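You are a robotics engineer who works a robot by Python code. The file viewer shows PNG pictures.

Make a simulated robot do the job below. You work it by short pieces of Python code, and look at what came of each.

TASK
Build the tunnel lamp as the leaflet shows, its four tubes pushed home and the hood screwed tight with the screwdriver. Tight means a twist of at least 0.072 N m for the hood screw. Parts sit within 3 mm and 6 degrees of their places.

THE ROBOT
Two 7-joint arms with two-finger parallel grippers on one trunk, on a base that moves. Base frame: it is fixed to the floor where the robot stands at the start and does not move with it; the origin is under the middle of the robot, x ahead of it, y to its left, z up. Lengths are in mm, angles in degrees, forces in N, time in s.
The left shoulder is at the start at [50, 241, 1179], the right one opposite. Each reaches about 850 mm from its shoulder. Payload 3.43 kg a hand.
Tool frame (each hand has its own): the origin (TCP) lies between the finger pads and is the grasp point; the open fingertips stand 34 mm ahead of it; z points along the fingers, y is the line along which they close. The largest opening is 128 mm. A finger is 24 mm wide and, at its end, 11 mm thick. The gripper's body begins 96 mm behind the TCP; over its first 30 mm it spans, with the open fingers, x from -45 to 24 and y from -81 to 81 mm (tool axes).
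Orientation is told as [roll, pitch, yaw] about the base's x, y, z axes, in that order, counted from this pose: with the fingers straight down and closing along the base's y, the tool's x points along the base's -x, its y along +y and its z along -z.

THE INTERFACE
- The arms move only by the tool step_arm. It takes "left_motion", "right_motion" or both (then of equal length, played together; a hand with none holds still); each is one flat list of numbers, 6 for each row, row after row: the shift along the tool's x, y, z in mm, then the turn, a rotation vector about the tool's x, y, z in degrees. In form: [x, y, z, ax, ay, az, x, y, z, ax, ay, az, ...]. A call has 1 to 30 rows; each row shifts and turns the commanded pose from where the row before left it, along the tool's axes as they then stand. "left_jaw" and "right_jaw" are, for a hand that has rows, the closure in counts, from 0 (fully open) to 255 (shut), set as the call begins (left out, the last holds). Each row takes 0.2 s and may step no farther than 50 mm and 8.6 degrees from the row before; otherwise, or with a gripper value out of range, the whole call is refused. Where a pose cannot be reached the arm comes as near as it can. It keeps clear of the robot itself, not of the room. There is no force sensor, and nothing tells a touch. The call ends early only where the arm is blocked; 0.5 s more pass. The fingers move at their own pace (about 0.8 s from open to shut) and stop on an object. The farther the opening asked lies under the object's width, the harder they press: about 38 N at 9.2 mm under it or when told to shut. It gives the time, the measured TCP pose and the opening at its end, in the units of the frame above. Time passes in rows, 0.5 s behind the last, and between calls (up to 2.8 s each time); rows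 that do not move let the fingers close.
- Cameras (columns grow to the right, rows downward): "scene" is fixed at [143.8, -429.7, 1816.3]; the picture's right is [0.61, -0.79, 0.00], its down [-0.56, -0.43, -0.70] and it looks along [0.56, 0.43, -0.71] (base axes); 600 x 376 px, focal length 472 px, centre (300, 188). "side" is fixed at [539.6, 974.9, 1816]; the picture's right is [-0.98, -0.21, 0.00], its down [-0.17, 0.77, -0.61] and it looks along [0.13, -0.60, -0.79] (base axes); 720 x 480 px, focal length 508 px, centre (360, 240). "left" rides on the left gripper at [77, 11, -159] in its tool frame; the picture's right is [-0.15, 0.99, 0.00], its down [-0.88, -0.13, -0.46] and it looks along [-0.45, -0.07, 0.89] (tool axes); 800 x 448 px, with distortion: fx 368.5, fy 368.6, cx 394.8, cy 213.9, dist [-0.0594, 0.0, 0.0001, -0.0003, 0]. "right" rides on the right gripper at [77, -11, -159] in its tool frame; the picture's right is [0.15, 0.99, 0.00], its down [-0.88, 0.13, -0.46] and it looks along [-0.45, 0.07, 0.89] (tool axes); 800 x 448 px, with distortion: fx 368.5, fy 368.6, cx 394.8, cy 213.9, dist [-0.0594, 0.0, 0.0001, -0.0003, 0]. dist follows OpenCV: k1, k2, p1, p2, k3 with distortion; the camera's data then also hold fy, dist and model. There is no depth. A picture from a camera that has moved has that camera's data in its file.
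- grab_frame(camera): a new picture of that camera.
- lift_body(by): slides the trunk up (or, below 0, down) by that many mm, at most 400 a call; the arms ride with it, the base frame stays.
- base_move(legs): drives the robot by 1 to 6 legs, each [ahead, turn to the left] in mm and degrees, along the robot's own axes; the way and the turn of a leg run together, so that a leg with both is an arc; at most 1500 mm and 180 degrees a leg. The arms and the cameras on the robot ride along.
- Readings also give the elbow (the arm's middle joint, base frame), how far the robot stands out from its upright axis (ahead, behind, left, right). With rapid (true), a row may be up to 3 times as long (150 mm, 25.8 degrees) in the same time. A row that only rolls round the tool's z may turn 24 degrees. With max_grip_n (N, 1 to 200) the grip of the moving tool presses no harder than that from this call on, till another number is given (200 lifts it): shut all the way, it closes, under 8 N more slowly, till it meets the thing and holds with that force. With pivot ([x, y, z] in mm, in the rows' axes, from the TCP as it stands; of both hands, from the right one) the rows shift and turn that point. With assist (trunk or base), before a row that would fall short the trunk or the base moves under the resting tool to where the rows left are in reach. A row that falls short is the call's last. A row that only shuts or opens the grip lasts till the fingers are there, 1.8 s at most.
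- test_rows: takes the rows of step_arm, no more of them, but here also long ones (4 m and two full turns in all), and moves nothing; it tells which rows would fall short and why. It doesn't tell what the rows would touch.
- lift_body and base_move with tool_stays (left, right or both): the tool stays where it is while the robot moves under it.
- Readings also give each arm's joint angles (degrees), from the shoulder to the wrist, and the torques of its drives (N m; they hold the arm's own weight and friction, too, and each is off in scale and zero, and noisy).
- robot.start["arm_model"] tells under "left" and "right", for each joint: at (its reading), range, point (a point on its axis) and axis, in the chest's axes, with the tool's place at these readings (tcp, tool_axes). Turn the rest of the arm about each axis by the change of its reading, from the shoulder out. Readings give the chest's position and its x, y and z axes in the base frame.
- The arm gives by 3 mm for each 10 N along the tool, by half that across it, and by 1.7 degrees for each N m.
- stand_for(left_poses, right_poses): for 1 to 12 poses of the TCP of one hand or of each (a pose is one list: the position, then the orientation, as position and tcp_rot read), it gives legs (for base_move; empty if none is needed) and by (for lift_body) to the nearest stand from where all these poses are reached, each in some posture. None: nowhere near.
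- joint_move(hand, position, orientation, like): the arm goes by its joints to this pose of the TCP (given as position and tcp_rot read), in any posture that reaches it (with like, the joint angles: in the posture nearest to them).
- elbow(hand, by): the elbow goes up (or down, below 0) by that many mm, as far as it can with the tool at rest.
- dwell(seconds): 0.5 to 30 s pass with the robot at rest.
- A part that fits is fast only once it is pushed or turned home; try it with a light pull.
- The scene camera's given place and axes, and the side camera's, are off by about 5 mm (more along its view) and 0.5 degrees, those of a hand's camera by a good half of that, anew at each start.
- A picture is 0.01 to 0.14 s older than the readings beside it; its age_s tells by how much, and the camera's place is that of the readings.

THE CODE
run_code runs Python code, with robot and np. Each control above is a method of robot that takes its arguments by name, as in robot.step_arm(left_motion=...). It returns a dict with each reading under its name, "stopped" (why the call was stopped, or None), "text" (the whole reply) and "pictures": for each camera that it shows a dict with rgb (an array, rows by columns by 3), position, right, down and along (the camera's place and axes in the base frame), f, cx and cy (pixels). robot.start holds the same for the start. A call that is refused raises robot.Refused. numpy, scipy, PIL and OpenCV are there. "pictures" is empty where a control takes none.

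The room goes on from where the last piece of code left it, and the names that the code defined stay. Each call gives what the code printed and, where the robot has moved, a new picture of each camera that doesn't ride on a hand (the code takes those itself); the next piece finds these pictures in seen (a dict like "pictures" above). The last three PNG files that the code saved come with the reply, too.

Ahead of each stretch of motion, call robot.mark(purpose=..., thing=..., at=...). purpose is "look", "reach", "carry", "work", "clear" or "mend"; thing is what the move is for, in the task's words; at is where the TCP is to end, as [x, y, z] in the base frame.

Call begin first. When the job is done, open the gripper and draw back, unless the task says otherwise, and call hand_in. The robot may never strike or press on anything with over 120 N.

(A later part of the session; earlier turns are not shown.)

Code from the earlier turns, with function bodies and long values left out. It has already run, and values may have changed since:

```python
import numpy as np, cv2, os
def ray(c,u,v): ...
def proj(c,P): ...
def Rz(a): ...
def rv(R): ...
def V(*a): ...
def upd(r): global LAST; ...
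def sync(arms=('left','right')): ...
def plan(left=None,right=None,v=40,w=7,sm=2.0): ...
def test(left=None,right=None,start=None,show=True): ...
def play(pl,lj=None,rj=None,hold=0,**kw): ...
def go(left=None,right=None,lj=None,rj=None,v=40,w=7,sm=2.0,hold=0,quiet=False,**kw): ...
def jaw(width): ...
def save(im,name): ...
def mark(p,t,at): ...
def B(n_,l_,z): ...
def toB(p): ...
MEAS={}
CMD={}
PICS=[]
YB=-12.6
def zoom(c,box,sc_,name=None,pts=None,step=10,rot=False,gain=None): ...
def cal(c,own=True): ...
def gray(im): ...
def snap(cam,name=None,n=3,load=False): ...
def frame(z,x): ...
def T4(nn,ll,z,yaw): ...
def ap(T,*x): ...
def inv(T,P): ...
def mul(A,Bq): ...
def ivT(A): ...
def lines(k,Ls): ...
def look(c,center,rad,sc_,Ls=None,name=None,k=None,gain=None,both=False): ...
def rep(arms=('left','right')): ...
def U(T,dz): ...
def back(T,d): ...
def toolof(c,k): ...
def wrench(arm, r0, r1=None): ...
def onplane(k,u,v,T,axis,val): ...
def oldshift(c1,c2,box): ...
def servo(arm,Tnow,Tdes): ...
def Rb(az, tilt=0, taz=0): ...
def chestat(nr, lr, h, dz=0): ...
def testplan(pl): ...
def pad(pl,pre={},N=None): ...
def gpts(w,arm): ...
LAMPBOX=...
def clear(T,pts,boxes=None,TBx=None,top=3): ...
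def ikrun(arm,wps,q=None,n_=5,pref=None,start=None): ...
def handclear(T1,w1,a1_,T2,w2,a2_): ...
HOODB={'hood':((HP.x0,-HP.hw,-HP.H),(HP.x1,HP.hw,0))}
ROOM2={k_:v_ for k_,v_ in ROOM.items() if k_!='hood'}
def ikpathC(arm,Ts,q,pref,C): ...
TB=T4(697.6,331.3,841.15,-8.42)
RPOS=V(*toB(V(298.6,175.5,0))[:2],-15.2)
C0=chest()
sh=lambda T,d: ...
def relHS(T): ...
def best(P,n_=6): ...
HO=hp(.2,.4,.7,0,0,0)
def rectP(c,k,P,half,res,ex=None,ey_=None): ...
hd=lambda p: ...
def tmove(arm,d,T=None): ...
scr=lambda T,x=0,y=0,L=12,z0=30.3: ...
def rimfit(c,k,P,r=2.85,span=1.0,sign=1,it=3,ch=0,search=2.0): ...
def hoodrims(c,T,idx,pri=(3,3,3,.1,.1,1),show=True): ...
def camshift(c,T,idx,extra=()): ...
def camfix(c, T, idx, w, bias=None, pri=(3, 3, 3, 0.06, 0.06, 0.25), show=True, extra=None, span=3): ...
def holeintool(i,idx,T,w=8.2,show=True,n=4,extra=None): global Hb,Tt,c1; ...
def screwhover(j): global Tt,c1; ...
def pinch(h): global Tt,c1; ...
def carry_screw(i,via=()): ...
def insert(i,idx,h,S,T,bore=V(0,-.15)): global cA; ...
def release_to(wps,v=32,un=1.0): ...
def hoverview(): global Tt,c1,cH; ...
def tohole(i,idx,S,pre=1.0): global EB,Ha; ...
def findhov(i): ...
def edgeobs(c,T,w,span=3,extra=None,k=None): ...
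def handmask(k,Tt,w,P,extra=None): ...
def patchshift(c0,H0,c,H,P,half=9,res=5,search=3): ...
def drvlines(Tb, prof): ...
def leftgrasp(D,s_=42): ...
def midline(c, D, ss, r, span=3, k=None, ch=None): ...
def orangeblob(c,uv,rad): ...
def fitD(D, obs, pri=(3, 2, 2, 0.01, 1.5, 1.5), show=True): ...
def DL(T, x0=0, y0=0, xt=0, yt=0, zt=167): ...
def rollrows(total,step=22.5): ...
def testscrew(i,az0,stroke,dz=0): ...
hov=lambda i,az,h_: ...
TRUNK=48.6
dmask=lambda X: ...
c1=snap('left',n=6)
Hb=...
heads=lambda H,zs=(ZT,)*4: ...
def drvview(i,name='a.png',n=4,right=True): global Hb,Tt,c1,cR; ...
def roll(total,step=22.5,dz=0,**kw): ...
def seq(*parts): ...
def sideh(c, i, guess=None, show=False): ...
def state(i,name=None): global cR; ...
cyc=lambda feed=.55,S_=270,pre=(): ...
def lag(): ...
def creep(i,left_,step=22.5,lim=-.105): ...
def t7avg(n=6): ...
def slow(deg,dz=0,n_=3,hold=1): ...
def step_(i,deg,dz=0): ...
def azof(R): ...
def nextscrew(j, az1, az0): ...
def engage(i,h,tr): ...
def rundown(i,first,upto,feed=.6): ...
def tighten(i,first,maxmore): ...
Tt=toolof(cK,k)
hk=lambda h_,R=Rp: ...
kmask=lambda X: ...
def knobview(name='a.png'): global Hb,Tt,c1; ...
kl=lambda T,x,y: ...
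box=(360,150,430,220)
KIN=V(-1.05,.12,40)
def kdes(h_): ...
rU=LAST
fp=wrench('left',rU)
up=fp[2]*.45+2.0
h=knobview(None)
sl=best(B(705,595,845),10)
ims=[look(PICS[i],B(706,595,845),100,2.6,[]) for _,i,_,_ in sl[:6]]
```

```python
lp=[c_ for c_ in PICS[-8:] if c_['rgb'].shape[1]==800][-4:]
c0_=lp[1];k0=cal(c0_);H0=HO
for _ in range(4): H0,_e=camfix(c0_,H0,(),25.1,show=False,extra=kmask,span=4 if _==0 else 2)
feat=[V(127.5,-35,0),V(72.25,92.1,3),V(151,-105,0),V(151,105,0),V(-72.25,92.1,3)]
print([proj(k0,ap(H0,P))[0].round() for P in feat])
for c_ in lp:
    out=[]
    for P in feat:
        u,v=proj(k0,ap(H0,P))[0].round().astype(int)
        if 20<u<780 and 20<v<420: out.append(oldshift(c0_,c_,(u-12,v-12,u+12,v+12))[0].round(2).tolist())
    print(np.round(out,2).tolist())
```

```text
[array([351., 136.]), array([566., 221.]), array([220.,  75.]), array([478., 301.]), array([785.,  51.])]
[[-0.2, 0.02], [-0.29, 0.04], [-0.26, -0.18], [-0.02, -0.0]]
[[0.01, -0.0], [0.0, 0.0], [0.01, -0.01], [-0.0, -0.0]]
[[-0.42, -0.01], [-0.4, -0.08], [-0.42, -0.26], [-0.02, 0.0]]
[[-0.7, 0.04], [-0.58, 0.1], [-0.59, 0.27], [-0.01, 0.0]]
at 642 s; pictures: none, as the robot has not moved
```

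```python
def liprect(c,z):
    k=cal(c);im,g=rectP(c,k,B(702,595,z),50,5);G=gray(im).astype(np.float32)
    j=np.argmax(cv2.blur(G,(15,200))[250,150:350])+150;top=cv2.blur(G,(15,200))[250,j]
    M=(G>top-9).astype(np.uint8);M[:,:j-30]=0;M[:,j+30:]=0;M=cv2.morphologyEx(M,cv2.MORPH_OPEN,np.ones((9,9),np.uint8));nl,lab=cv2.connectedComponents(M);M=(lab==lab[250,j]).astype(np.uint8)
    (cx,cy),(w_,h_),a_=cv2.minAreaRect(cv2.findNonZero(M));return [round(702+cx/5-50,1),round(595+cy/5-50,1),round(min(w_,h_)/5,1),round(max(w_,h_)/5,1),round(a_,1)]
for z_ in(852,854,856,858): print(z_,[liprect(PICS[i],z_) for i in(385,107,144)])
rl=best(ap(TB,V(-80,-70,2)),40);print([(d,i,e) for d,i,uv,e in rl])
```

```text
852 [[702.6, 595.6, 5.1, 79.7, 1.6], [702.8, 592.8, 5.2, 79.3, 1.4], [704.2, 596.6, 5.1, 79.3, 1.5]]
854 [[701.2, 595.4, 5.1, 78.9, 1.5], [702.5, 594.5, 5.2, 78.7, 1.5], [702.9, 595.1, 4.9, 78.7, 1.5]]
856 [[699.9, 595.2, 5.0, 78.1, 1.5], [702.1, 596.1, 5.1, 77.5, 1.6], [701.5, 593.4, 4.9, 77.7, 1.5]]
858 [[698.5, 595.1, 4.9, 77.1, 1.4], [701.9, 597.8, 5.0, 76.9, 1.5], [700.2, 591.8, 4.8, 76.9, 1.7]]
[(194, 144, 50), (196, 143, 51), (214, 142, 54), (216, 141, 54), (227, 17, 60), (237, 240, 36), (237, 241, 36), (240, 288, 84), (249, 252, 34), (250, 156, 70), (253, 238, 38), (266, 242, 40), (271, 378, 84), (272, 282, 84), (276, 77, 47), (279, 81, 46), (281, 251, 58), (281, 277, 76), (282, 250, 58), (283, 276, 76), (284, 108, 52), (284, 249, 58), (285, 89, 45), (285, 91, 45), (285, 248, 58), (286, 83, 45), (286, 87, 44), (286, 110, 51), (286, 275, 76), (289, 274, 76), (290, 85, 43), (290, 134, 58), (290, 247, 59), (291, 98, 51), (291, 137, 58), (291, 246, 59), (297, 100, 51), (299, 118, 53), (302, 120, 52), (304, 133, 59)]
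at 642 s; pictures: none, as the robot has not moved
```

```python
import inspect
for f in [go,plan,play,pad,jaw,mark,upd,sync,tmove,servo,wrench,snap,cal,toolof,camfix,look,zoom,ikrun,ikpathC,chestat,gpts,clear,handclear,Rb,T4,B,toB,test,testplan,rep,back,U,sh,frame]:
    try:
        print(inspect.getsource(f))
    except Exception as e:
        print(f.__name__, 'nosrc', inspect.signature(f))
print(CMD); print(MEAS); print(LAST.keys())
```

```text
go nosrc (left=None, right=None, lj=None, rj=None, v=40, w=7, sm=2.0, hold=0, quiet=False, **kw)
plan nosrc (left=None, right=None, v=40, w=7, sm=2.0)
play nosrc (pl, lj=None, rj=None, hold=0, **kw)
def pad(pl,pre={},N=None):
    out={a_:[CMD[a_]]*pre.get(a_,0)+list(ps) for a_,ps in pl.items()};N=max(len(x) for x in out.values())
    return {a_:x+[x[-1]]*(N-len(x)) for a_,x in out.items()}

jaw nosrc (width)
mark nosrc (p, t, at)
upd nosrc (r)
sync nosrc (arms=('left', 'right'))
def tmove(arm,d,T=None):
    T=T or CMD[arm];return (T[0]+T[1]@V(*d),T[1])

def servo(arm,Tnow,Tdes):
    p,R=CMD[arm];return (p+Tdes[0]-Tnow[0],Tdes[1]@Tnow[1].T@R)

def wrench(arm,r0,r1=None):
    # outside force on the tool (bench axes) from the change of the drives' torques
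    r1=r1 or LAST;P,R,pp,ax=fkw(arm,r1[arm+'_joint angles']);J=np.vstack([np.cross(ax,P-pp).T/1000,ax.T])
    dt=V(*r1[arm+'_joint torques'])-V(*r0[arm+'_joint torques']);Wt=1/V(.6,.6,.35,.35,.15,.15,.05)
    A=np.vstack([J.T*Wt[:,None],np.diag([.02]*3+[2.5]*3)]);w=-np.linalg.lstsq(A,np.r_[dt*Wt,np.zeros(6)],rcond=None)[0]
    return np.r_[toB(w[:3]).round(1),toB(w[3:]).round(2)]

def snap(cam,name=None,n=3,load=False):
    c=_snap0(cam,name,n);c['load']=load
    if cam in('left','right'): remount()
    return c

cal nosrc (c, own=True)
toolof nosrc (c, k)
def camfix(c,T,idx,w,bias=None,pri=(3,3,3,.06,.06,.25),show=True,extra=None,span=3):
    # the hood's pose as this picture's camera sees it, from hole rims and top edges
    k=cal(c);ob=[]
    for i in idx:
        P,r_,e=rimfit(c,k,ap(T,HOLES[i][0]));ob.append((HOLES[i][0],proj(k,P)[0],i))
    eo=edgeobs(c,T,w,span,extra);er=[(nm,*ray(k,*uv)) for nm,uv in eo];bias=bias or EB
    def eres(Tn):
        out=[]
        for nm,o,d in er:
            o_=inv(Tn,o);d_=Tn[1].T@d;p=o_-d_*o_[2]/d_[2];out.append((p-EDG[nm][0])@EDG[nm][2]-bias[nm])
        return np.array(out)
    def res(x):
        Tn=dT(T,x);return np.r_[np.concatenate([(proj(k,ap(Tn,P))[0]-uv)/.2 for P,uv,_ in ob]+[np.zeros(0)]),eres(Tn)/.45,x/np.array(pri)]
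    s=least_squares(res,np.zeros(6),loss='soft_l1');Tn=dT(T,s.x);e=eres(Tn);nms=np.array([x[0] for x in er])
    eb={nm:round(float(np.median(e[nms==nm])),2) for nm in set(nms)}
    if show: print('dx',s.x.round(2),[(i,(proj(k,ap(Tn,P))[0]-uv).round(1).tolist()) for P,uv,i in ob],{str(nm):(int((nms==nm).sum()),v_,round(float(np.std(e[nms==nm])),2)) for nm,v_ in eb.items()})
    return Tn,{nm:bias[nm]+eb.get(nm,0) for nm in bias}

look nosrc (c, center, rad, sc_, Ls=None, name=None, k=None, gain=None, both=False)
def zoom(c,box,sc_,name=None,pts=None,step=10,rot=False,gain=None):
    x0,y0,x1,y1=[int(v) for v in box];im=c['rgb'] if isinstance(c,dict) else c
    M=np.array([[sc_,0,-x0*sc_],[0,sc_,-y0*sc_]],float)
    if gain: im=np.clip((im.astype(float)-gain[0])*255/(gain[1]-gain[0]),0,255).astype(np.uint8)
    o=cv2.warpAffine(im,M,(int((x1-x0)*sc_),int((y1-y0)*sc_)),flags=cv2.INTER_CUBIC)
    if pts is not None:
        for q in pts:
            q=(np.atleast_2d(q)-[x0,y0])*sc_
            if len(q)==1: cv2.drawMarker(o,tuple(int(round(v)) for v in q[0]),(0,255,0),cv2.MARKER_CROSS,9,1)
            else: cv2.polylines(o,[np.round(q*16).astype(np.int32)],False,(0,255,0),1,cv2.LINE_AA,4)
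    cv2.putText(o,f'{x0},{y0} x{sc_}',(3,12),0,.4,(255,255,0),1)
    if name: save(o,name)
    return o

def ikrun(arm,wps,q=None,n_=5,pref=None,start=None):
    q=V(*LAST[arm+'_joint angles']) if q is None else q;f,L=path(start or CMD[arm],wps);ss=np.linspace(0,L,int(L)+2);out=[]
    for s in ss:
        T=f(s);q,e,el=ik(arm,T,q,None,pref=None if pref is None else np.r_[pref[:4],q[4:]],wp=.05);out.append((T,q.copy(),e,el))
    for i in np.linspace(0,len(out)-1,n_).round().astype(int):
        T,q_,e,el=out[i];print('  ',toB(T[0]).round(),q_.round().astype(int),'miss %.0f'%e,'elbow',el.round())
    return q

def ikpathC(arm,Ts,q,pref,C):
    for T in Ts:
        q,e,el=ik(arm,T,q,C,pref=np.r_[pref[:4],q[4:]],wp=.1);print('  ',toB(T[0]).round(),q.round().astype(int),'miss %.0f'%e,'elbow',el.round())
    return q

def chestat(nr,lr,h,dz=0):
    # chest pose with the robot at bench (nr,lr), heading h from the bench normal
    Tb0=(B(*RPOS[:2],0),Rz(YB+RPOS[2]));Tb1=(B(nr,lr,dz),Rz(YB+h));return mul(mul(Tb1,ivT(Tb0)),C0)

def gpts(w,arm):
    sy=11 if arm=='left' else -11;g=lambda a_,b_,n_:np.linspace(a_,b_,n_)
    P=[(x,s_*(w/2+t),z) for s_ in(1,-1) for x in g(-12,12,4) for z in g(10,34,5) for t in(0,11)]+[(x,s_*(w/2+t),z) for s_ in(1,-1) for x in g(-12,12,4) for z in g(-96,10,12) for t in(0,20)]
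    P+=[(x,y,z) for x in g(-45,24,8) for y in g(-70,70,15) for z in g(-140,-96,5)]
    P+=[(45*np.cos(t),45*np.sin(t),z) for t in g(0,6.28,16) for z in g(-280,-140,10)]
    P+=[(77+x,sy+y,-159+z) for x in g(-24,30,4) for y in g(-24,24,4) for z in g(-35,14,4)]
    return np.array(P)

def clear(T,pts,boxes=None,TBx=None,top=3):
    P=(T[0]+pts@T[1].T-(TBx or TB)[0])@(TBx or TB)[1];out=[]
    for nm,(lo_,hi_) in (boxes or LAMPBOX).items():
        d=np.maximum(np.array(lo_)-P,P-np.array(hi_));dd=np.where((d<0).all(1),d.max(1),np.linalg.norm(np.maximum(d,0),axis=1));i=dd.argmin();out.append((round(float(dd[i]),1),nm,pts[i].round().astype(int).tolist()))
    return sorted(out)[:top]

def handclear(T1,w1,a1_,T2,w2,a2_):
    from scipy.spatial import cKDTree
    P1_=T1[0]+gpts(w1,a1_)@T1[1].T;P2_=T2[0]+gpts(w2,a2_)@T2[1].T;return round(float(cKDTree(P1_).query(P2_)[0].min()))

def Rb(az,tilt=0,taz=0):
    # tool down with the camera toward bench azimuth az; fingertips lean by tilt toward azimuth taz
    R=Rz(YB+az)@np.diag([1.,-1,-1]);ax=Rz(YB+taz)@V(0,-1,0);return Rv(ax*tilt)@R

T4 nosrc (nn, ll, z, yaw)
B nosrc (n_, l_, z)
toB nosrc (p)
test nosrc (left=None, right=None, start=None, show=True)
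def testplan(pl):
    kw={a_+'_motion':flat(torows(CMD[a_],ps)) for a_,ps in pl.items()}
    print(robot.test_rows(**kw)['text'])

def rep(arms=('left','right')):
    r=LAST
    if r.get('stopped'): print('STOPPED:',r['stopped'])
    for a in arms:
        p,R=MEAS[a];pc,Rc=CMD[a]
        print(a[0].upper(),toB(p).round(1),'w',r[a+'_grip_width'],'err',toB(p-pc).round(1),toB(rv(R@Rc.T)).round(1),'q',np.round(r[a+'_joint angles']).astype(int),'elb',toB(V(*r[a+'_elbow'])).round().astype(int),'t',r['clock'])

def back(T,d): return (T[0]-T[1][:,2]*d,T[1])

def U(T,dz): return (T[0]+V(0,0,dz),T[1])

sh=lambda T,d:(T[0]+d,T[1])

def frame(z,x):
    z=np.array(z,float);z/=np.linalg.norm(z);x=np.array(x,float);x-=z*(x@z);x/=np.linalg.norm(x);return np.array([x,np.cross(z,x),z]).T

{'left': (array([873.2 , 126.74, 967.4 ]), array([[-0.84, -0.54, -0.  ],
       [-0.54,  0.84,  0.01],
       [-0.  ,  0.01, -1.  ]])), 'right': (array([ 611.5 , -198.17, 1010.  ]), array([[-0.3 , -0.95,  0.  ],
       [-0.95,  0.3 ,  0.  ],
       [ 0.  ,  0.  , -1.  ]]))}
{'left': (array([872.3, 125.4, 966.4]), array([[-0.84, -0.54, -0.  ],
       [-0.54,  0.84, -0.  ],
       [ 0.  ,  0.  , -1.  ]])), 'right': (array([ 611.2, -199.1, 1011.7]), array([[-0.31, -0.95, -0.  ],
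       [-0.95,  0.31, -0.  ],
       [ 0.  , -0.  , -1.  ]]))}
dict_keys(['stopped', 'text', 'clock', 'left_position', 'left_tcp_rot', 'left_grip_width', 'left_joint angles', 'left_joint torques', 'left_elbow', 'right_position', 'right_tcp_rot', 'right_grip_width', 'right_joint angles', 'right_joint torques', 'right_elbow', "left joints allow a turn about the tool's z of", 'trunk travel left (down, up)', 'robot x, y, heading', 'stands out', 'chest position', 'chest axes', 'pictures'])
at 642 s; pictures: none, as the robot has not moved
```

```python
cs=snap('scene');cd=snap('side')
save(cv2.resize(cs['rgb'],None,fx=2,fy=2,interpolation=cv2.INTER_CUBIC),'sc');save(cv2.resize(cd['rgb'],None,fx=2,fy=2,interpolation=cv2.INTER_CUBIC),'sd')
save(cv2.resize(PICS[144]['rgb'],None,fx=1.8,fy=1.8,interpolation=cv2.INTER_CUBIC),'p144')
print(LAST['text']); print(len(PICS))
```

```text
Traceback (most recent call last):
  File "code299", line 2, in <module>
    save(cv2.resize(cs['rgb'],None,fx=2,fy=2,interpolation=cv2.INTER_CUBIC),'sc');save(cv2.resize(cd['rgb'],None,fx=2,fy=2,interpolation=cv2.INTER_CUBIC),'sd')
    ~~~~^^^^^^^^^^^^^^^^^^^^^^^^^^^^^^^^^^^^^^^^^^^^^^^^^^^^^^^^^^^^^^^^^^^^^^^^^
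ValueError: unknown file extension:
at 642 s; pictures: none, as the robot has not moved
```

```python
save(cv2.resize(cs['rgb'],None,fx=2,fy=2,interpolation=cv2.INTER_CUBIC),'sc.png');save(cv2.resize(cd['rgb'],None,fx=2,fy=2,interpolation=cv2.INTER_CUBIC),'sd.png')
save(cv2.resize(PICS[144]['rgb'],None,fx=1.8,fy=1.8,interpolation=cv2.INTER_CUBIC),'p144.png')
print(LAST['text']); print(len(PICS))
```

```text
clock: 641.8
left_position: [872.3, 125.4, 966.4]
left_tcp_rot: [0.0, 0.1, 32.5]
left_grip_width: 25.1
left_joint angles: [99.3, 37.2, -109.2, 83.9, 99.0, -77.3, 104.6]
left_joint torques: [14.74, 1.45, 5.78, -1.52, -0.03, -0.78, -0.05]
left_elbow: [762.7, 403.0, 1267.0]
right_position: [611.2, -199.1, 1011.7]
right_tcp_rot: [0.0, 0.2, 72.1]
right_grip_width: 50.2
right_joint angles: [79.9, 42.2, -74.0, 105.0, 84.9, -100.8, -38.5]
right_joint torques: [13.11, 0.74, 5.33, 1.22, 0.04, 0.12, -0.06]
right_elbow: [356.7, -348.3, 1193.8]
left joints allow a turn about the tool's z of: [270.0, -70.0]
trunk travel left (down, up): [-400.0, 1.0]
robot x, y, heading: [298.6, 175.5, -27.8]
stands out: [598.0, 280.0, 484.0, 502.0]
chest position: [301.0, 175.1, 1231.3]
chest axes: [[0.8859, -0.4638, -0.0003], [0.4638, 0.8859, 0.0002], [0.0002, -0.0003, 1.0]]
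396
at 642 s; pictures: sc.png, sd.png, p144.png
```

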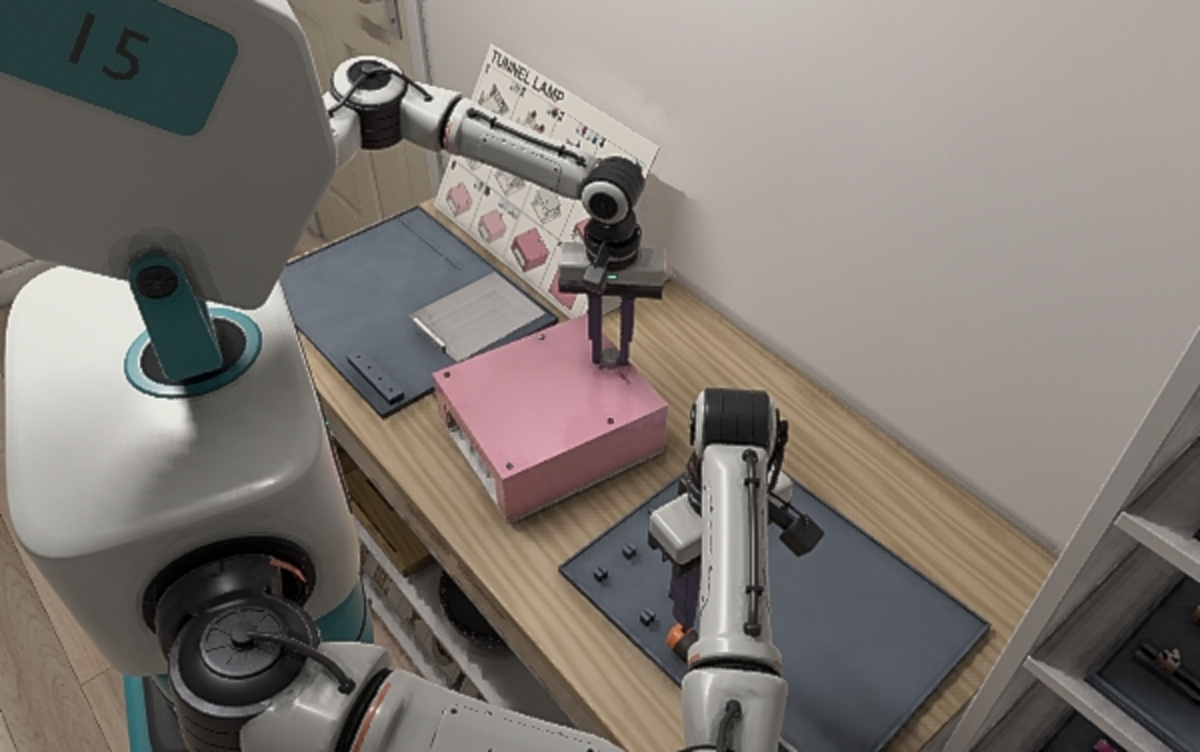

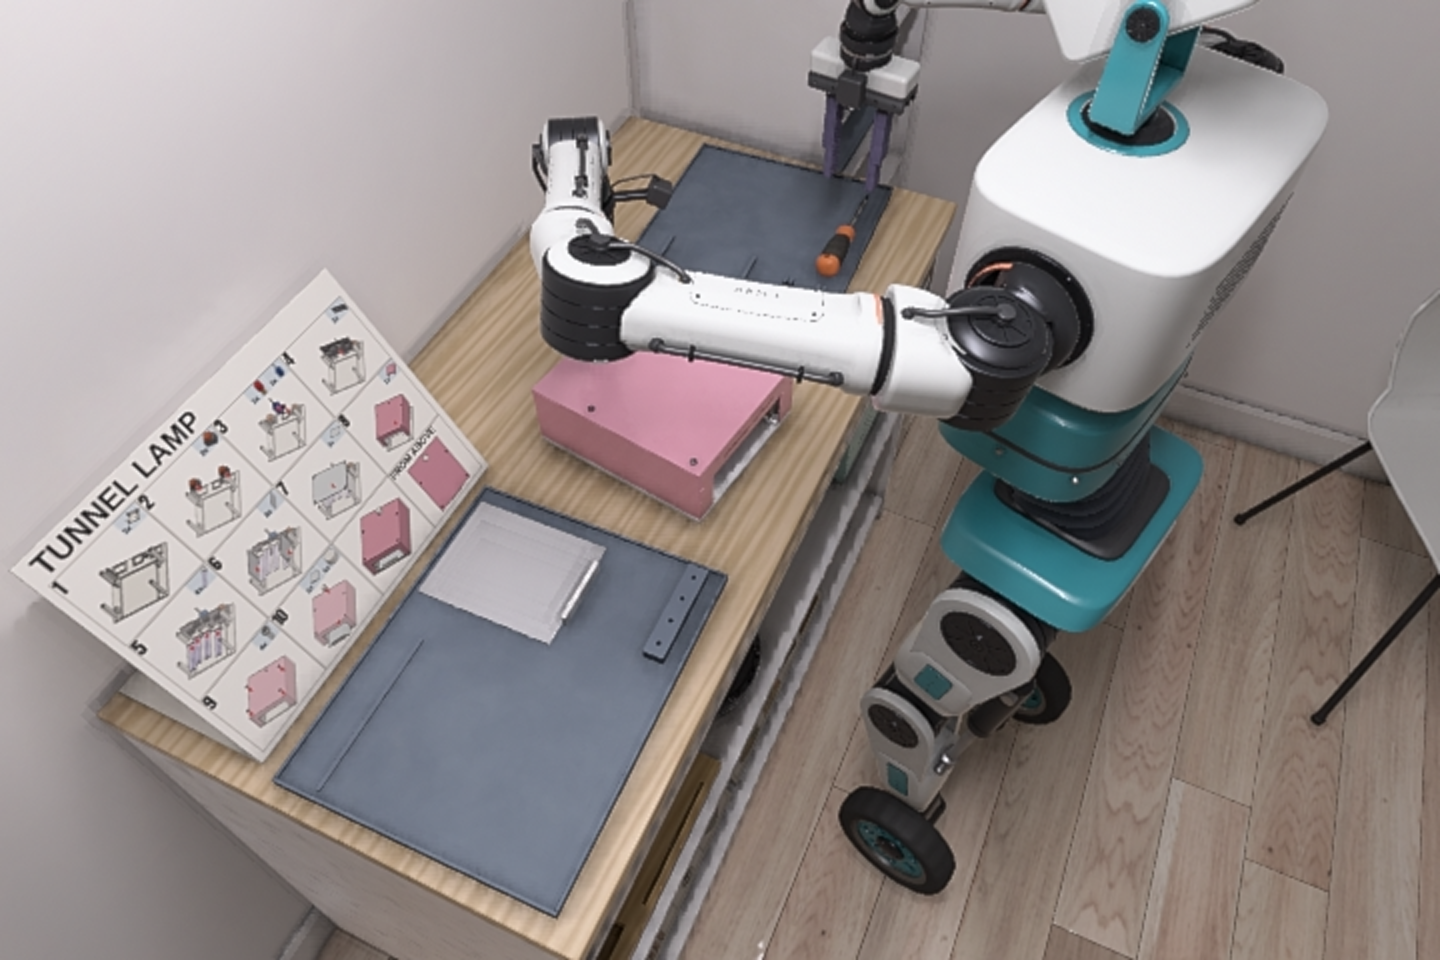

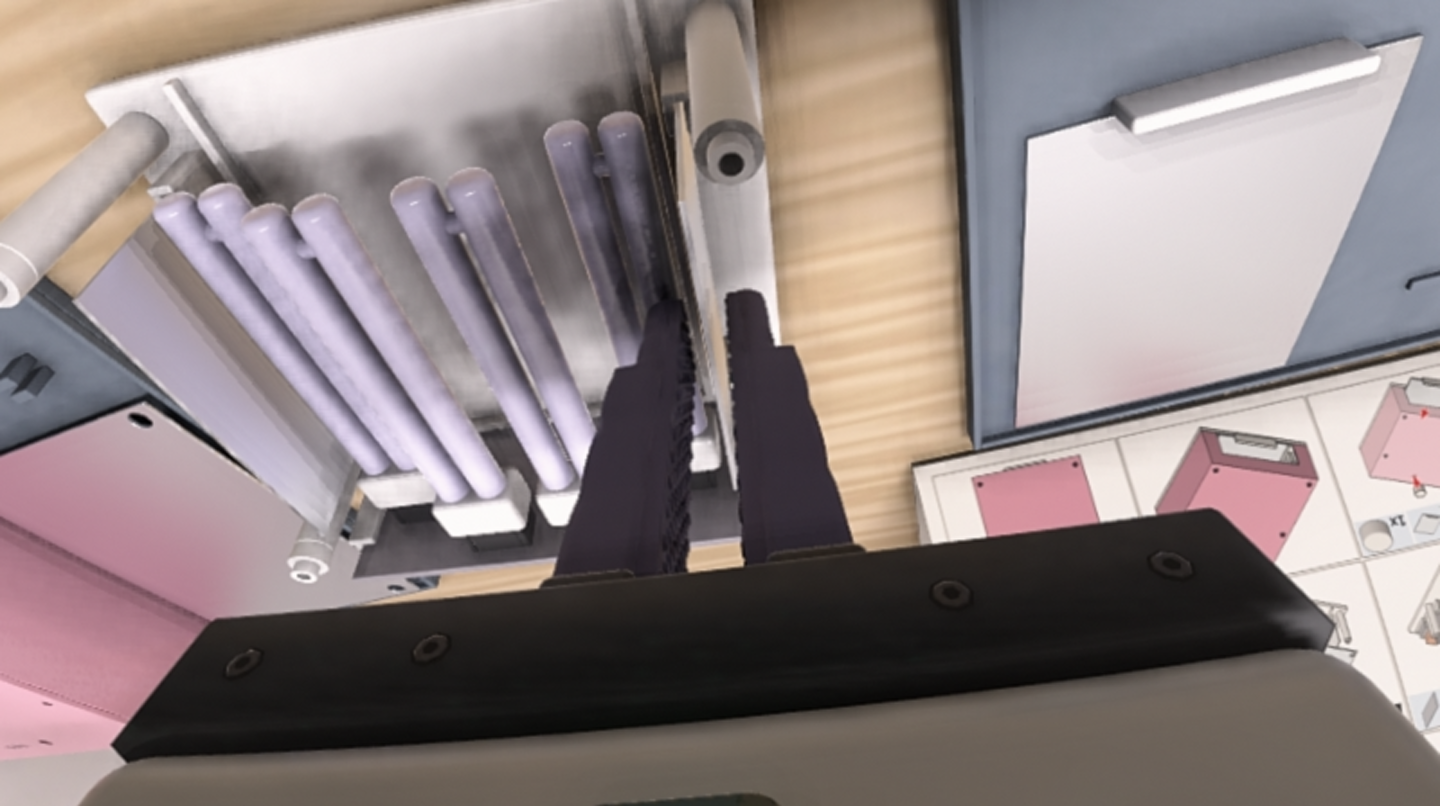

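```python
a=zoom(PICS[144],(40,20,170,130),7);b=zoom(PICS[144],(310,0,440,110),7)
save(np.hstack([a,b]),'r1.png')
save(cv2.resize(PICS[17]['rgb'],None,fx=1.8,fy=1.8,interpolation=cv2.INTER_CUBIC),'p17.png')
save(cv2.resize(PICS[142]['rgb'],None,fx=1.8,fy=1.8,interpolation=cv2.INTER_CUBIC),'p142.png')
print(LAMPBOX);print(HOODB);print(ROOM2)
```

```text
{'base': ((-88, -104, -6), (152, 104, 6)), 'wall': ((78, -91, 0), (101, 91, 74)), 'rear': ((100, -95, 0), (150, 95, 52)), 'shaft': ((125, -4, 0), (132, 4, 96)), 'srL': ((-61, 79, 0), (61, 82, 73)), 'srR': ((-61, -82, 0), (61, -79, 73)), 'tubeM': ((-67, -34, 52), (60, 34, 66.5)), 'capM': ((58, -36, 50), (80, 36, 69.5)), 'tubeO': ((-67, -71, 34), (60, 71, 48.5)), 'capO': ((58, -73, 32), (80, 73, 51.5)), 'post11': ((65.0, 84.69999999999999, 0), (79.80000000000001, 99.5, 82)), 'post1-1': ((65.0, -99.5, 0), (79.80000000000001, -84.69999999999999, 82)), 'post-11': ((-79.80000000000001, 84.69999999999999, 0), (-65.0, 99.5, 82)), 'post-1-1': ((-79.80000000000001, -99.5, 0), (-65.0, -84.69999999999999, 82))}
{'hood': ((np.float64(-87.72766190527426), np.float64(-104.96538249607583), np.float64(-84.27227784044456)), (np.float64(151.23925069533573), np.float64(104.96538249607583), 0))}
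{'tray': ((599, -255, 830), (921, 161, 843)), 'bench': ((525, -263, 700), (1093, 1200, 835.5)), 'shelf': ((743, -900, 0), (1100, -294, 2000)), 'driver': ((628, -125, 838), (663, -5, 873)), 'holders': ((626, 22, 838), (688, 107, 852)), 'rails': ((725, -5, 838), (900, 148, 846.5))}
at 642 s; pictures: r1.png, p17.png, p142.png
```

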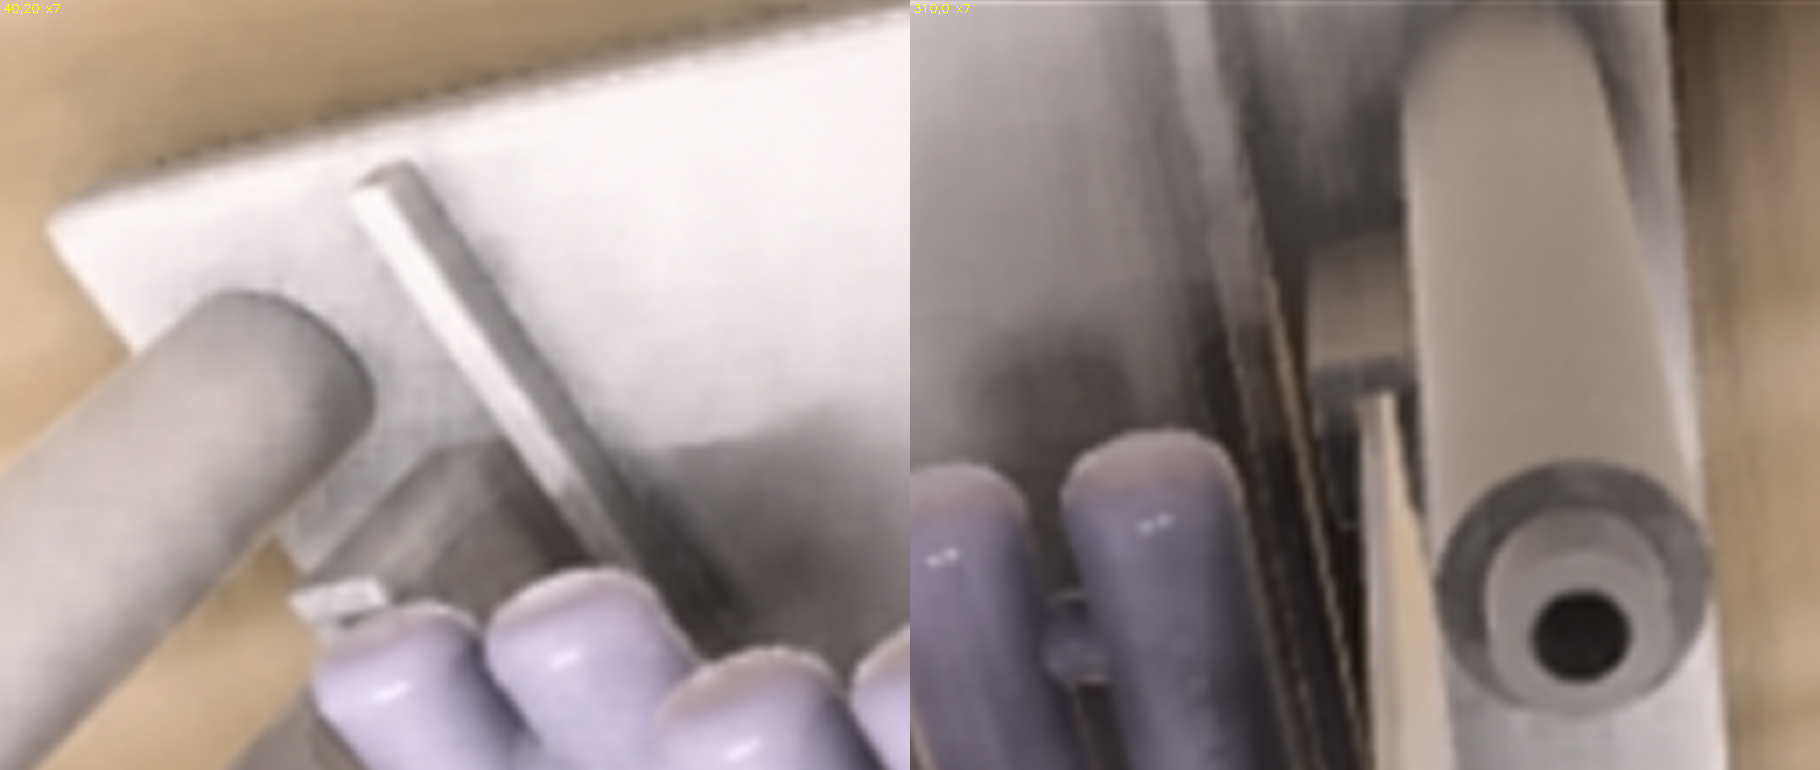

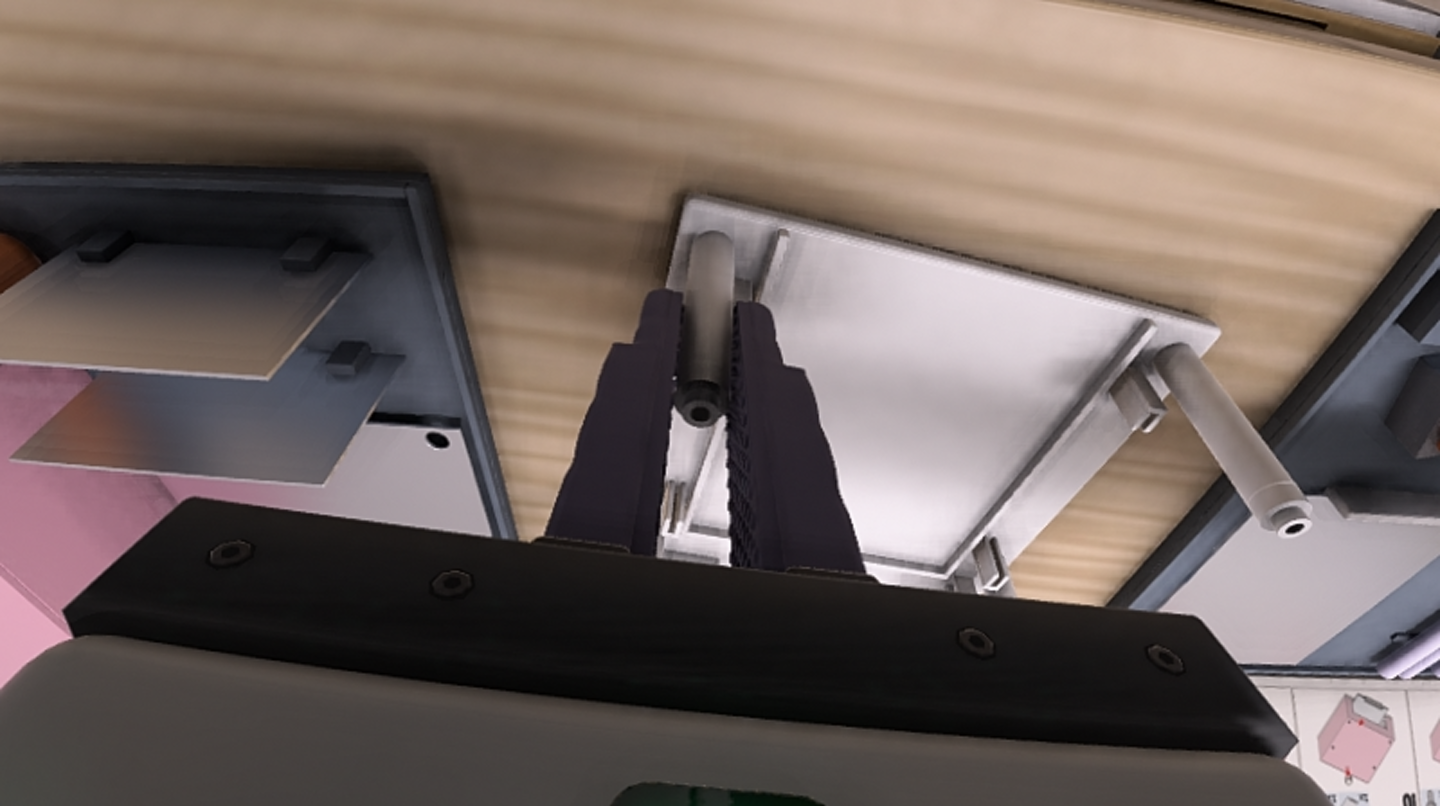

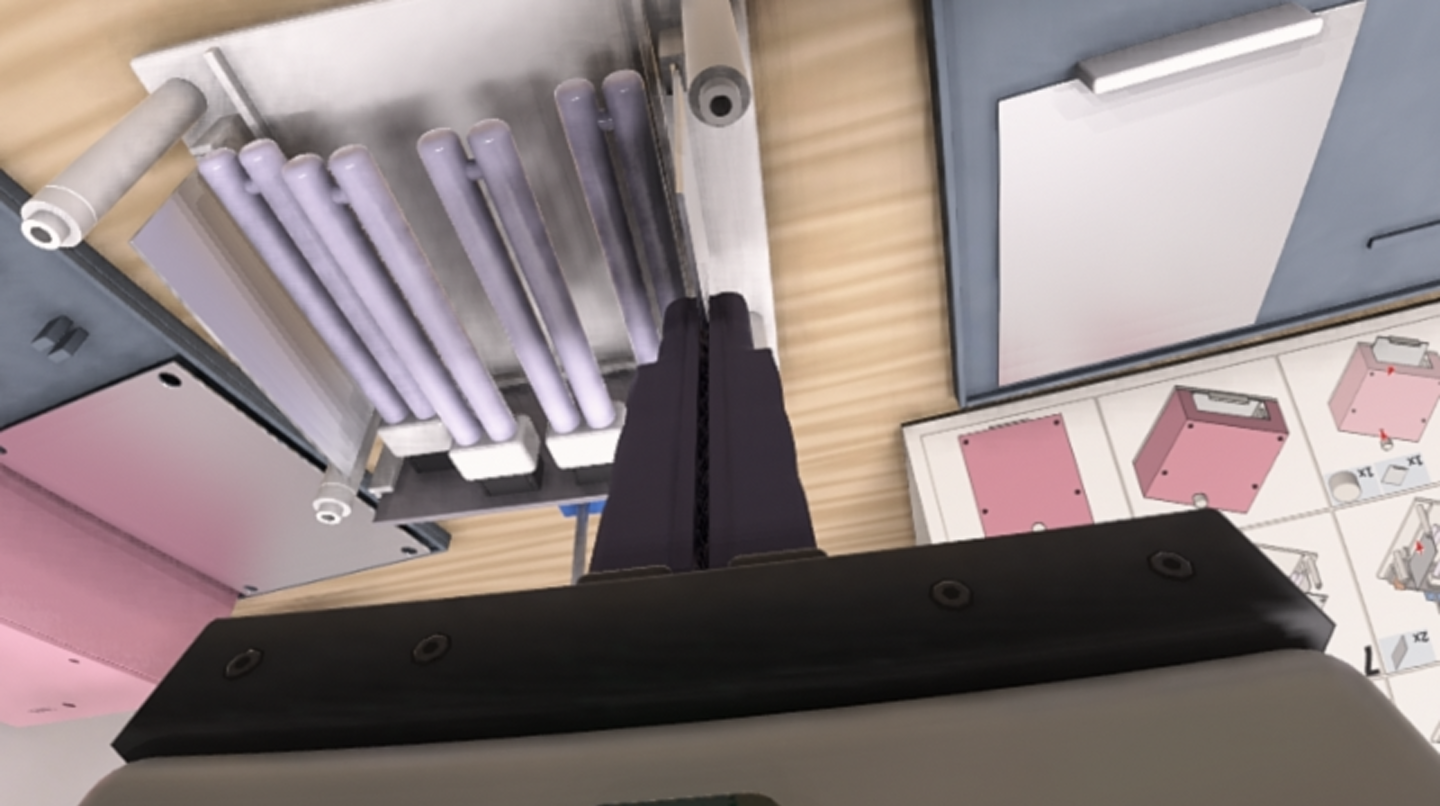

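```python
k=cal(cd)
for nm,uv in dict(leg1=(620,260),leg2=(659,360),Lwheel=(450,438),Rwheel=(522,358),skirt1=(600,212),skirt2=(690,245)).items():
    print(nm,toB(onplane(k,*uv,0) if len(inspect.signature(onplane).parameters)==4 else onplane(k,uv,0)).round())
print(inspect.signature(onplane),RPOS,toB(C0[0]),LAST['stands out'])
print(toB(TB[0]),toB(rv(TB[1]@Rz(YB).T)),toB(HO[0]),toB(rv(HO[1]@Rz(YB).T)))
print('hood in base',inv(TB,HO[0]))
print(robot.start.keys()); print(robot.start.get('stands out'))
```

```text
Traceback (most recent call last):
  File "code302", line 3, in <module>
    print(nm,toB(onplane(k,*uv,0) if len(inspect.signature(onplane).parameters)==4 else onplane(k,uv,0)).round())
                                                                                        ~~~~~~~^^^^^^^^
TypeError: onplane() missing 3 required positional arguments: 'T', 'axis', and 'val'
at 642 s; pictures: none, as the robot has not moved
```

```python
k=cal(cd)
def flo(k,u,v,z=0):
    o,d=ray(k,u,v);return o+d*(z-o[2])/d[2]
for nm,uv in dict(leg1=(620,260),leg2=(659,360),Lwheel=(450,438),Rwheel=(522,358),skirt1=(600,212),skirt2=(690,245)).items():
    print(nm,toB(flo(k,*uv)).round())
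for z in (400,450,600,800): print('chair edge at z',z,toB(flo(k,685,208,z)).round(),toB(flo(k,719,285,z)).round(),toB(flo(k,700,180,z)).round())
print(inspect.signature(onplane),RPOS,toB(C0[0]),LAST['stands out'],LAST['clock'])
print(toB(TB[0]),toB(rv(TB[1]@Rz(YB).T)),toB(HO[0]),toB(rv(HO[1]@Rz(YB).T)))
print('hood in base',inv(TB,HO[0]))
print(robot.start.keys()); print(robot.start.get('stands out'))
```

```text
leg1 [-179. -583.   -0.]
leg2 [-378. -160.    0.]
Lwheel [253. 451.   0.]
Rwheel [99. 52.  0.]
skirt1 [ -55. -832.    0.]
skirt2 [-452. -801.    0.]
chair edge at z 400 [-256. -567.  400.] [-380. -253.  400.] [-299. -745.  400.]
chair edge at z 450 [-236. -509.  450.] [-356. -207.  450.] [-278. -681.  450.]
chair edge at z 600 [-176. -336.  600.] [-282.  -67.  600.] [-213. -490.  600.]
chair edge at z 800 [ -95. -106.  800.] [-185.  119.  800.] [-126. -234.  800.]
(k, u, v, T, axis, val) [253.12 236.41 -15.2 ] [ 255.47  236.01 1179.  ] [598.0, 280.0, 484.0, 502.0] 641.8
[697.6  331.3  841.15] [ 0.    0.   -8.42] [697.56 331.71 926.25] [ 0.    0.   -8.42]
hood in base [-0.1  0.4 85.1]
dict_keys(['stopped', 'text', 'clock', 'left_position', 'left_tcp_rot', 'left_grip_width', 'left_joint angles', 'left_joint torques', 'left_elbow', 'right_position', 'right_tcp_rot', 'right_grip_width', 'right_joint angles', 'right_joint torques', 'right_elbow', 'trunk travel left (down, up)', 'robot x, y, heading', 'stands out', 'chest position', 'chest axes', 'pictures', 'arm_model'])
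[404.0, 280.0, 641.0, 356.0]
at 642 s; pictures: none, as the robot has not moved
```

```python
print([toB(flo(k,*uv)).round().tolist() for uv in [(719,479),(600,479),(500,479),(719,400)]])
TS=T4(702.3,595.0,838.2,1.5)       # slide frame: lip centre, underside
TH=25
def gripS(T,th=TH,d=1.5,h=7.3):
    R=T[1]@Rz(-YB)@Rb(180,th,0);tip=ap(T,V(d,0,h));return (tip-R[:,2]*34,R)
TL=(ap(TB,V(-.1,.2,0)),TB[1])
def slideat(x,z=1.5,y=0,yaw=0,TL_=None):   # x: lip centre in lamp frame
    T=TL_ or TL;return (ap(T,V(x,y,z)),T[1]@Rz(yaw))
Gp=gripS(TS);G0=gripS(slideat(-87.2-167-22));G1=gripS(slideat(-87.2))
for g in (Gp,G0,G1): print(toB(g[0]).round(1),'wrist',toB(g[0]-g[1][:,2]*236).round(),'cam',toB(ap(g,V(77,11,-159))).round())
from scipy.spatial.transform import Rotation as Rot
def rpy(R):
    return Rot.from_matrix(R@np.diag([-1.,1,-1])).as_euler('xyz',degrees=True)
print(rpy(MEAS['left'][1]),LAST['left_tcp_rot'])
P=lambda g:[*map(float,g[0]),*map(float,rpy(g[1]))]
print(robot.stand_for(left_poses=[P(Gp),P(G0),P(G1)])['text'])
q0=V(*LAST['left_joint angles'])
for bk in (170,200,230,260):
    nr,lr=RPOS[0]-bk*np.cos(np.radians(15.2)),RPOS[1]+bk*np.sin(np.radians(15.2))
    print('back',bk,round(nr),round(lr))
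    C=chestat(nr,lr,-15.2,TRUNK)
    ikpathC('left',[U(Gp,60),Gp,gripS(T4(520,560,865,-2)),gripS(T4(425,480,860,-6)),G0,gripS(slideat(-170)),G1],q0,q0,C)
```

```text
[[-599.0, 202.0, 0.0], [-241.0, 368.0, 0.0], [60.0, 507.0, 0.0], [-591.0, -88.0, 0.0]]
[689.4 594.7 876.3] wrist [ 590.  592. 1090.] cam [552. 602. 988.]
[411.6 373.8 880.8] wrist [ 313.  388. 1095.] cam [278. 405. 992.]
[598.5 346.2 880.8] wrist [ 500.  361. 1095.] cam [465. 377. 992.]
[ 0.   0.1 32.5] [0.0, 0.1, 32.5]
legs: [[-225.0, 0.0]]
by: 0.0
back 170 89 281
   [689. 595. 936.] [ 101   78 -116  104   68  -57   52] miss 0 elbow [ 361.  768. 1234.]
   [689. 595. 876.] [  92   74 -118  100   62  -48   57] miss 0 elbow [ 376.  758. 1222.]
   [507. 560. 903.] [  88   97 -118  141   41  -61   71] miss 0 elbow [ 261.  806. 1219.]
   [412. 481. 898.] [  81   87 -128  143   19  -77   94] miss 127 elbow [ 311.  791. 1211.]
   [412. 374. 881.] [  76   43 -120  143   29  -92  120] miss 35 elbow [ 474.  635. 1161.]
   [517. 358. 881.] [  88   46 -119  132   42  -74  106] miss 0 elbow [ 477.  644. 1210.]
   [599. 346. 881.] [  91   43 -118  117   50  -65   94] miss 0 elbow [ 483.  633. 1222.]
back 200 60 289
   [689. 595. 936.] [ 101   72 -118   98   71  -55   50] miss 0 elbow [ 356.  759. 1240.]
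   [689. 595. 876.] [  92   69 -118   94   66  -47   54] miss 0 elbow [ 370.  749. 1222.]
   [507. 560. 903.] [  91   92 -118  136   45  -61   71] miss 0 elbow [ 261.  806. 1219.]
   [412. 481. 898.] [  84   80 -125  143   26  -75   96] miss 82 elbow [ 317.  783. 1209.]
   [412. 374. 881.] [  81   44 -119  143   33  -86  117] miss 6 elbow [ 449.  643. 1179.]
   [517. 358. 881.] [  89   45 -118  127   45  -71  102] miss 0 elbow [ 451.  646. 1215.]
   [599. 346. 881.] [  91   41 -117  110   53  -62   90] miss 0 elbow [ 459.  630. 1222.]
back 230 31 297
   [689. 595. 936.] [ 100   67 -118   90   75  -53   48] miss 0 elbow [ 350.  748. 1243.]
   [689. 595. 876.] [  91   64 -117   86   71  -46   51] miss 0 elbow [ 362.  738. 1222.]
   [507. 560. 903.] [  92   87 -118  131   48  -61   71] miss 0 elbow [ 260.  805. 1220.]
   [412. 481. 898.] [  87   75 -123  143   32  -73   95] miss 40 elbow [ 312.  777. 1211.]
   [412. 374. 881.] [  83   44 -118  139   37  -82  113] miss 0 elbow [ 421.  652. 1191.]
   [517. 358. 881.] [  90   43 -117  121   48  -68   98] miss 0 elbow [ 426.  647. 1217.]
   [599. 346. 881.] [  90   39 -115  103   57  -60   85] miss 0 elbow [ 435.  626. 1221.]
back 260 2 305
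   [689. 595. 936.] [  99   61 -117   82   79  -52   44] miss 0 elbow [ 342.  736. 1243.]
   [689. 595. 876.] [  90   58 -117   78   76  -45   47] miss 0 elbow [ 353.  724. 1220.]
   [507. 560. 903.] [  94   81 -118  126   51  -59   70] miss 0 elbow [ 256.  801. 1223.]
   [412. 481. 898.] [  89   72 -121  143   37  -71   93] miss 0 elbow [ 299.  774. 1215.]
   [412. 374. 881.] [  85   44 -117  134   40  -78  109] miss 0 elbow [ 394.  658. 1200.]
   [517. 358. 881.] [  90   41 -116  115   51  -65   93] miss 0 elbow [ 401.  646. 1218.]
   [599. 346. 881.] [  90   36 -114   96   60  -58   80] miss 0 elbow [ 411.  620. 1218.]
at 642 s; pictures: scene, side
```

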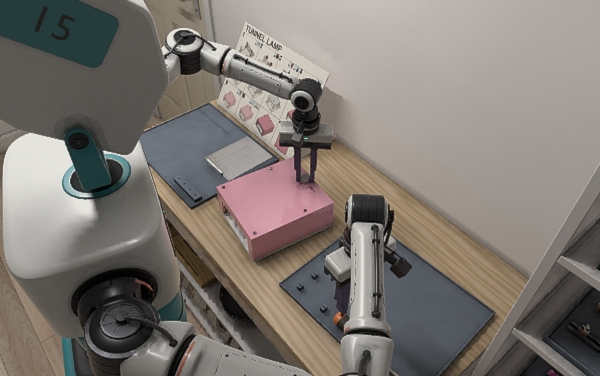

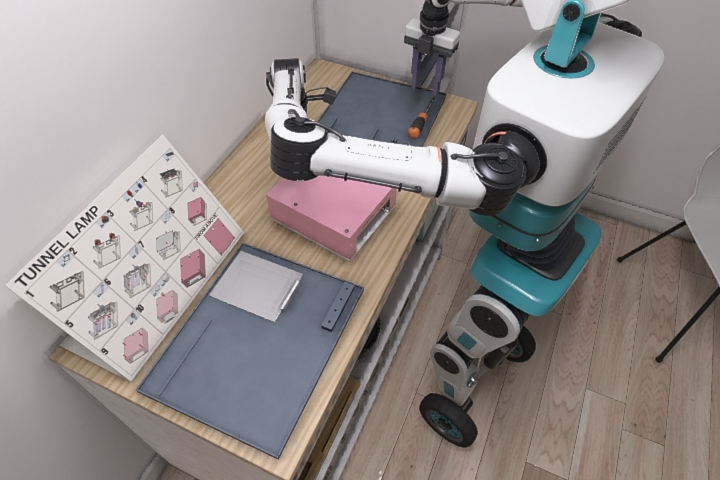

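```python
def arc(a,t):
    h0=np.radians(RPOS[2]);t_=np.radians(t);ch=a*(np.sin(t_/2)/(t_/2) if t else 1);return RPOS[0]+ch*np.cos(h0+t_/2),RPOS[1]+ch*np.sin(h0+t_/2),RPOS[2]+t
Cnow=chestat(*RPOS,TRUNK)
for a_,t_ in ((-230,12),(-250,12),(-250,8)):
    st=arc(a_,t_);print(a_,t_,np.round(st,1))
    C=chestat(*st,TRUNK);M=mul(Cnow,ivT(C))
    print(' hands ride to',toB(mul(ivT(M),CMD['left'])[0]).round(),toB(mul(ivT(M),CMD['right'])[0]).round())
    W=[U(Gp,60),Gp,U(Gp,25),gripS(T4(520,560,865,-2)),gripS(T4(425,480,860,-6)),G0,gripS(slideat(-170)),G1]
    ikpathC('left',W,q0,q0,C)
    test(left=[U(CMD['left'],40)]+[mul(M,g) for g in W])
```

```text
-230 12 [ 26.5 273.1  -3.2]
 hands ride to [569. 468. 967.] [ 467.   63. 1010.]
   [689. 595. 936.] [  95   46 -114   74   84  -51   38] miss 0 elbow [ 329.  711. 1240.]
   [689. 595. 876.] [  88   44 -115   70   81  -44   39] miss 0 elbow [ 337.  700. 1213.]
   [689. 595. 901.] [  92   45 -115   72   82  -47   39] miss 0 elbow [ 334.  705. 1226.]
   [507. 560. 903.] [  94   68 -117  120   55  -57   66] miss 0 elbow [ 237.  786. 1227.]
   [412. 481. 898.] [  89   62 -119  139   40  -68   87] miss 0 elbow [ 264.  770. 1216.]
   [412. 374. 881.] [  85   37 -116  132   41  -75  102] miss 0 elbow [ 358.  668. 1197.]
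   [517. 358. 881.] [  88   32 -114  111   52  -64   87] miss 0 elbow [ 371.  646. 1212.]
   [599. 346. 881.] [  88   26 -112   91   62  -58   73] miss 0 elbow [ 385.  613. 1211.]
every row is in reach
-250 12 [  6.8 276.3  -3.2]
 hands ride to [550. 471. 967.] [ 447.   67. 1010.]
   [689. 595. 936.] [  94   43 -112   67   86  -51   34] miss 0 elbow [ 322.  699. 1235.]
   [689. 595. 876.] [  87   40 -113   63   85  -45   34] miss 0 elbow [ 329.  687. 1207.]
   [689. 595. 901.] [  90   41 -114   65   86  -47   34] miss 0 elbow [ 327.  692. 1221.]
   [507. 560. 903.] [  94   65 -116  116   57  -56   65] miss 0 elbow [ 232.  781. 1229.]
   [412. 481. 898.] [  90   60 -118  135   43  -66   85] miss 0 elbow [ 253.  767. 1218.]
   [412. 374. 881.] [  86   36 -115  128   43  -73   99] miss 0 elbow [ 340.  668. 1201.]
   [517. 358. 881.] [  88   31 -113  107   54  -62   84] miss 0 elbow [ 355.  642. 1212.]
   [599. 346. 881.] [  88   24 -111   86   64  -56   69] miss 0 elbow [ 368.  606. 1208.]
every row is in reach
-250 8 [  8.1 284.9  -7.2]
 hands ride to [563. 441. 967.] [ 433.   45. 1010.]
   [689. 595. 936.] [  96   49 -114   74   83  -51   38] miss 0 elbow [ 330.  714. 1240.]
   [689. 595. 876.] [  88   47 -115   69   81  -44   40] miss 0 elbow [ 339.  703. 1213.]
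   [689. 595. 901.] [  92   48 -115   72   82  -47   39] miss 0 elbow [ 336.  708. 1226.]
   [507. 560. 903.] [  94   71 -117  120   54  -57   67] miss 0 elbow [ 241.  789. 1227.]
   [412. 481. 898.] [  89   65 -119  139   40  -68   88] miss 0 elbow [ 270.  770. 1217.]
   [412. 374. 881.] [  86   39 -116  131   42  -75  103] miss 0 elbow [ 361.  666. 1200.]
   [517. 358. 881.] [  89   34 -114  110   53  -64   88] miss 0 elbow [ 373.  645. 1215.]
   [599. 346. 881.] [  88   28 -112   90   62  -57   74] miss 0 elbow [ 385.  613. 1212.]
every row is in reach
at 642 s; pictures: scene, side
```

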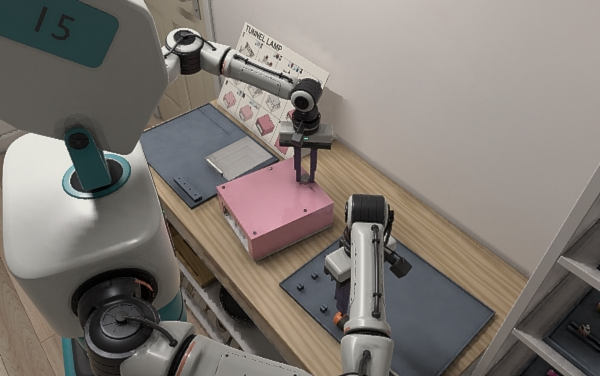

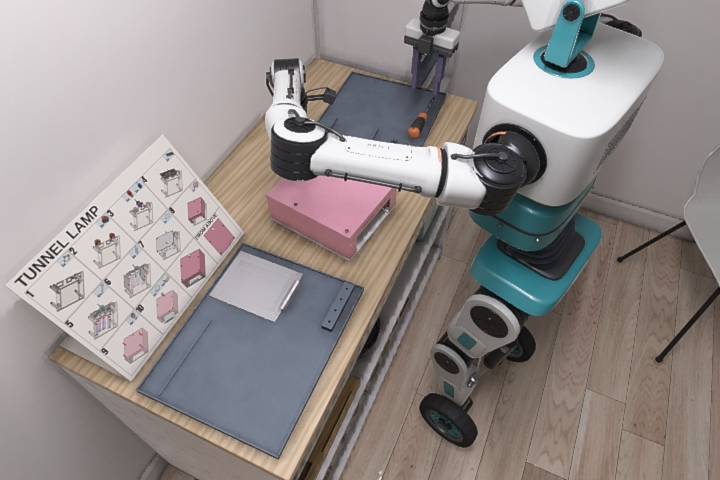

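```python
T0=CMD['left'];Tn=U(T0,-1.7);Tu=U(T0,42)
mark('clear','knob',Tu[0])
play({'left':[Tn,Tn,Tn,Tn,U(T0,6),U(T0,22),U(T0,36),Tu]},lj=jaw(98))
rep()
c=snap('left');save(cv2.resize(c['rgb'],None,fx=1.6,fy=1.6,interpolation=cv2.INTER_CUBIC),'l.png');print(len(PICS)-1)
```

```text
L [ 823.7  312.9 1009.9] w 98.1 err [-0.8 -1.3  0.5] [-0.3 -0.   0.1] q [ 105   37 -109   84  103  -82  104] elb [ 651  556 1290] t 643.9
R [ 639.7  -60.7 1012. ] w 50.2 err [-0.3 -0.7  2. ] [-0.2  0.  -0.3] q [  80   42  -74  105   85 -101  -38] elb [ 423 -261 1192] t 643.9
396
at 644 s; pictures: scene, side, l.png
```

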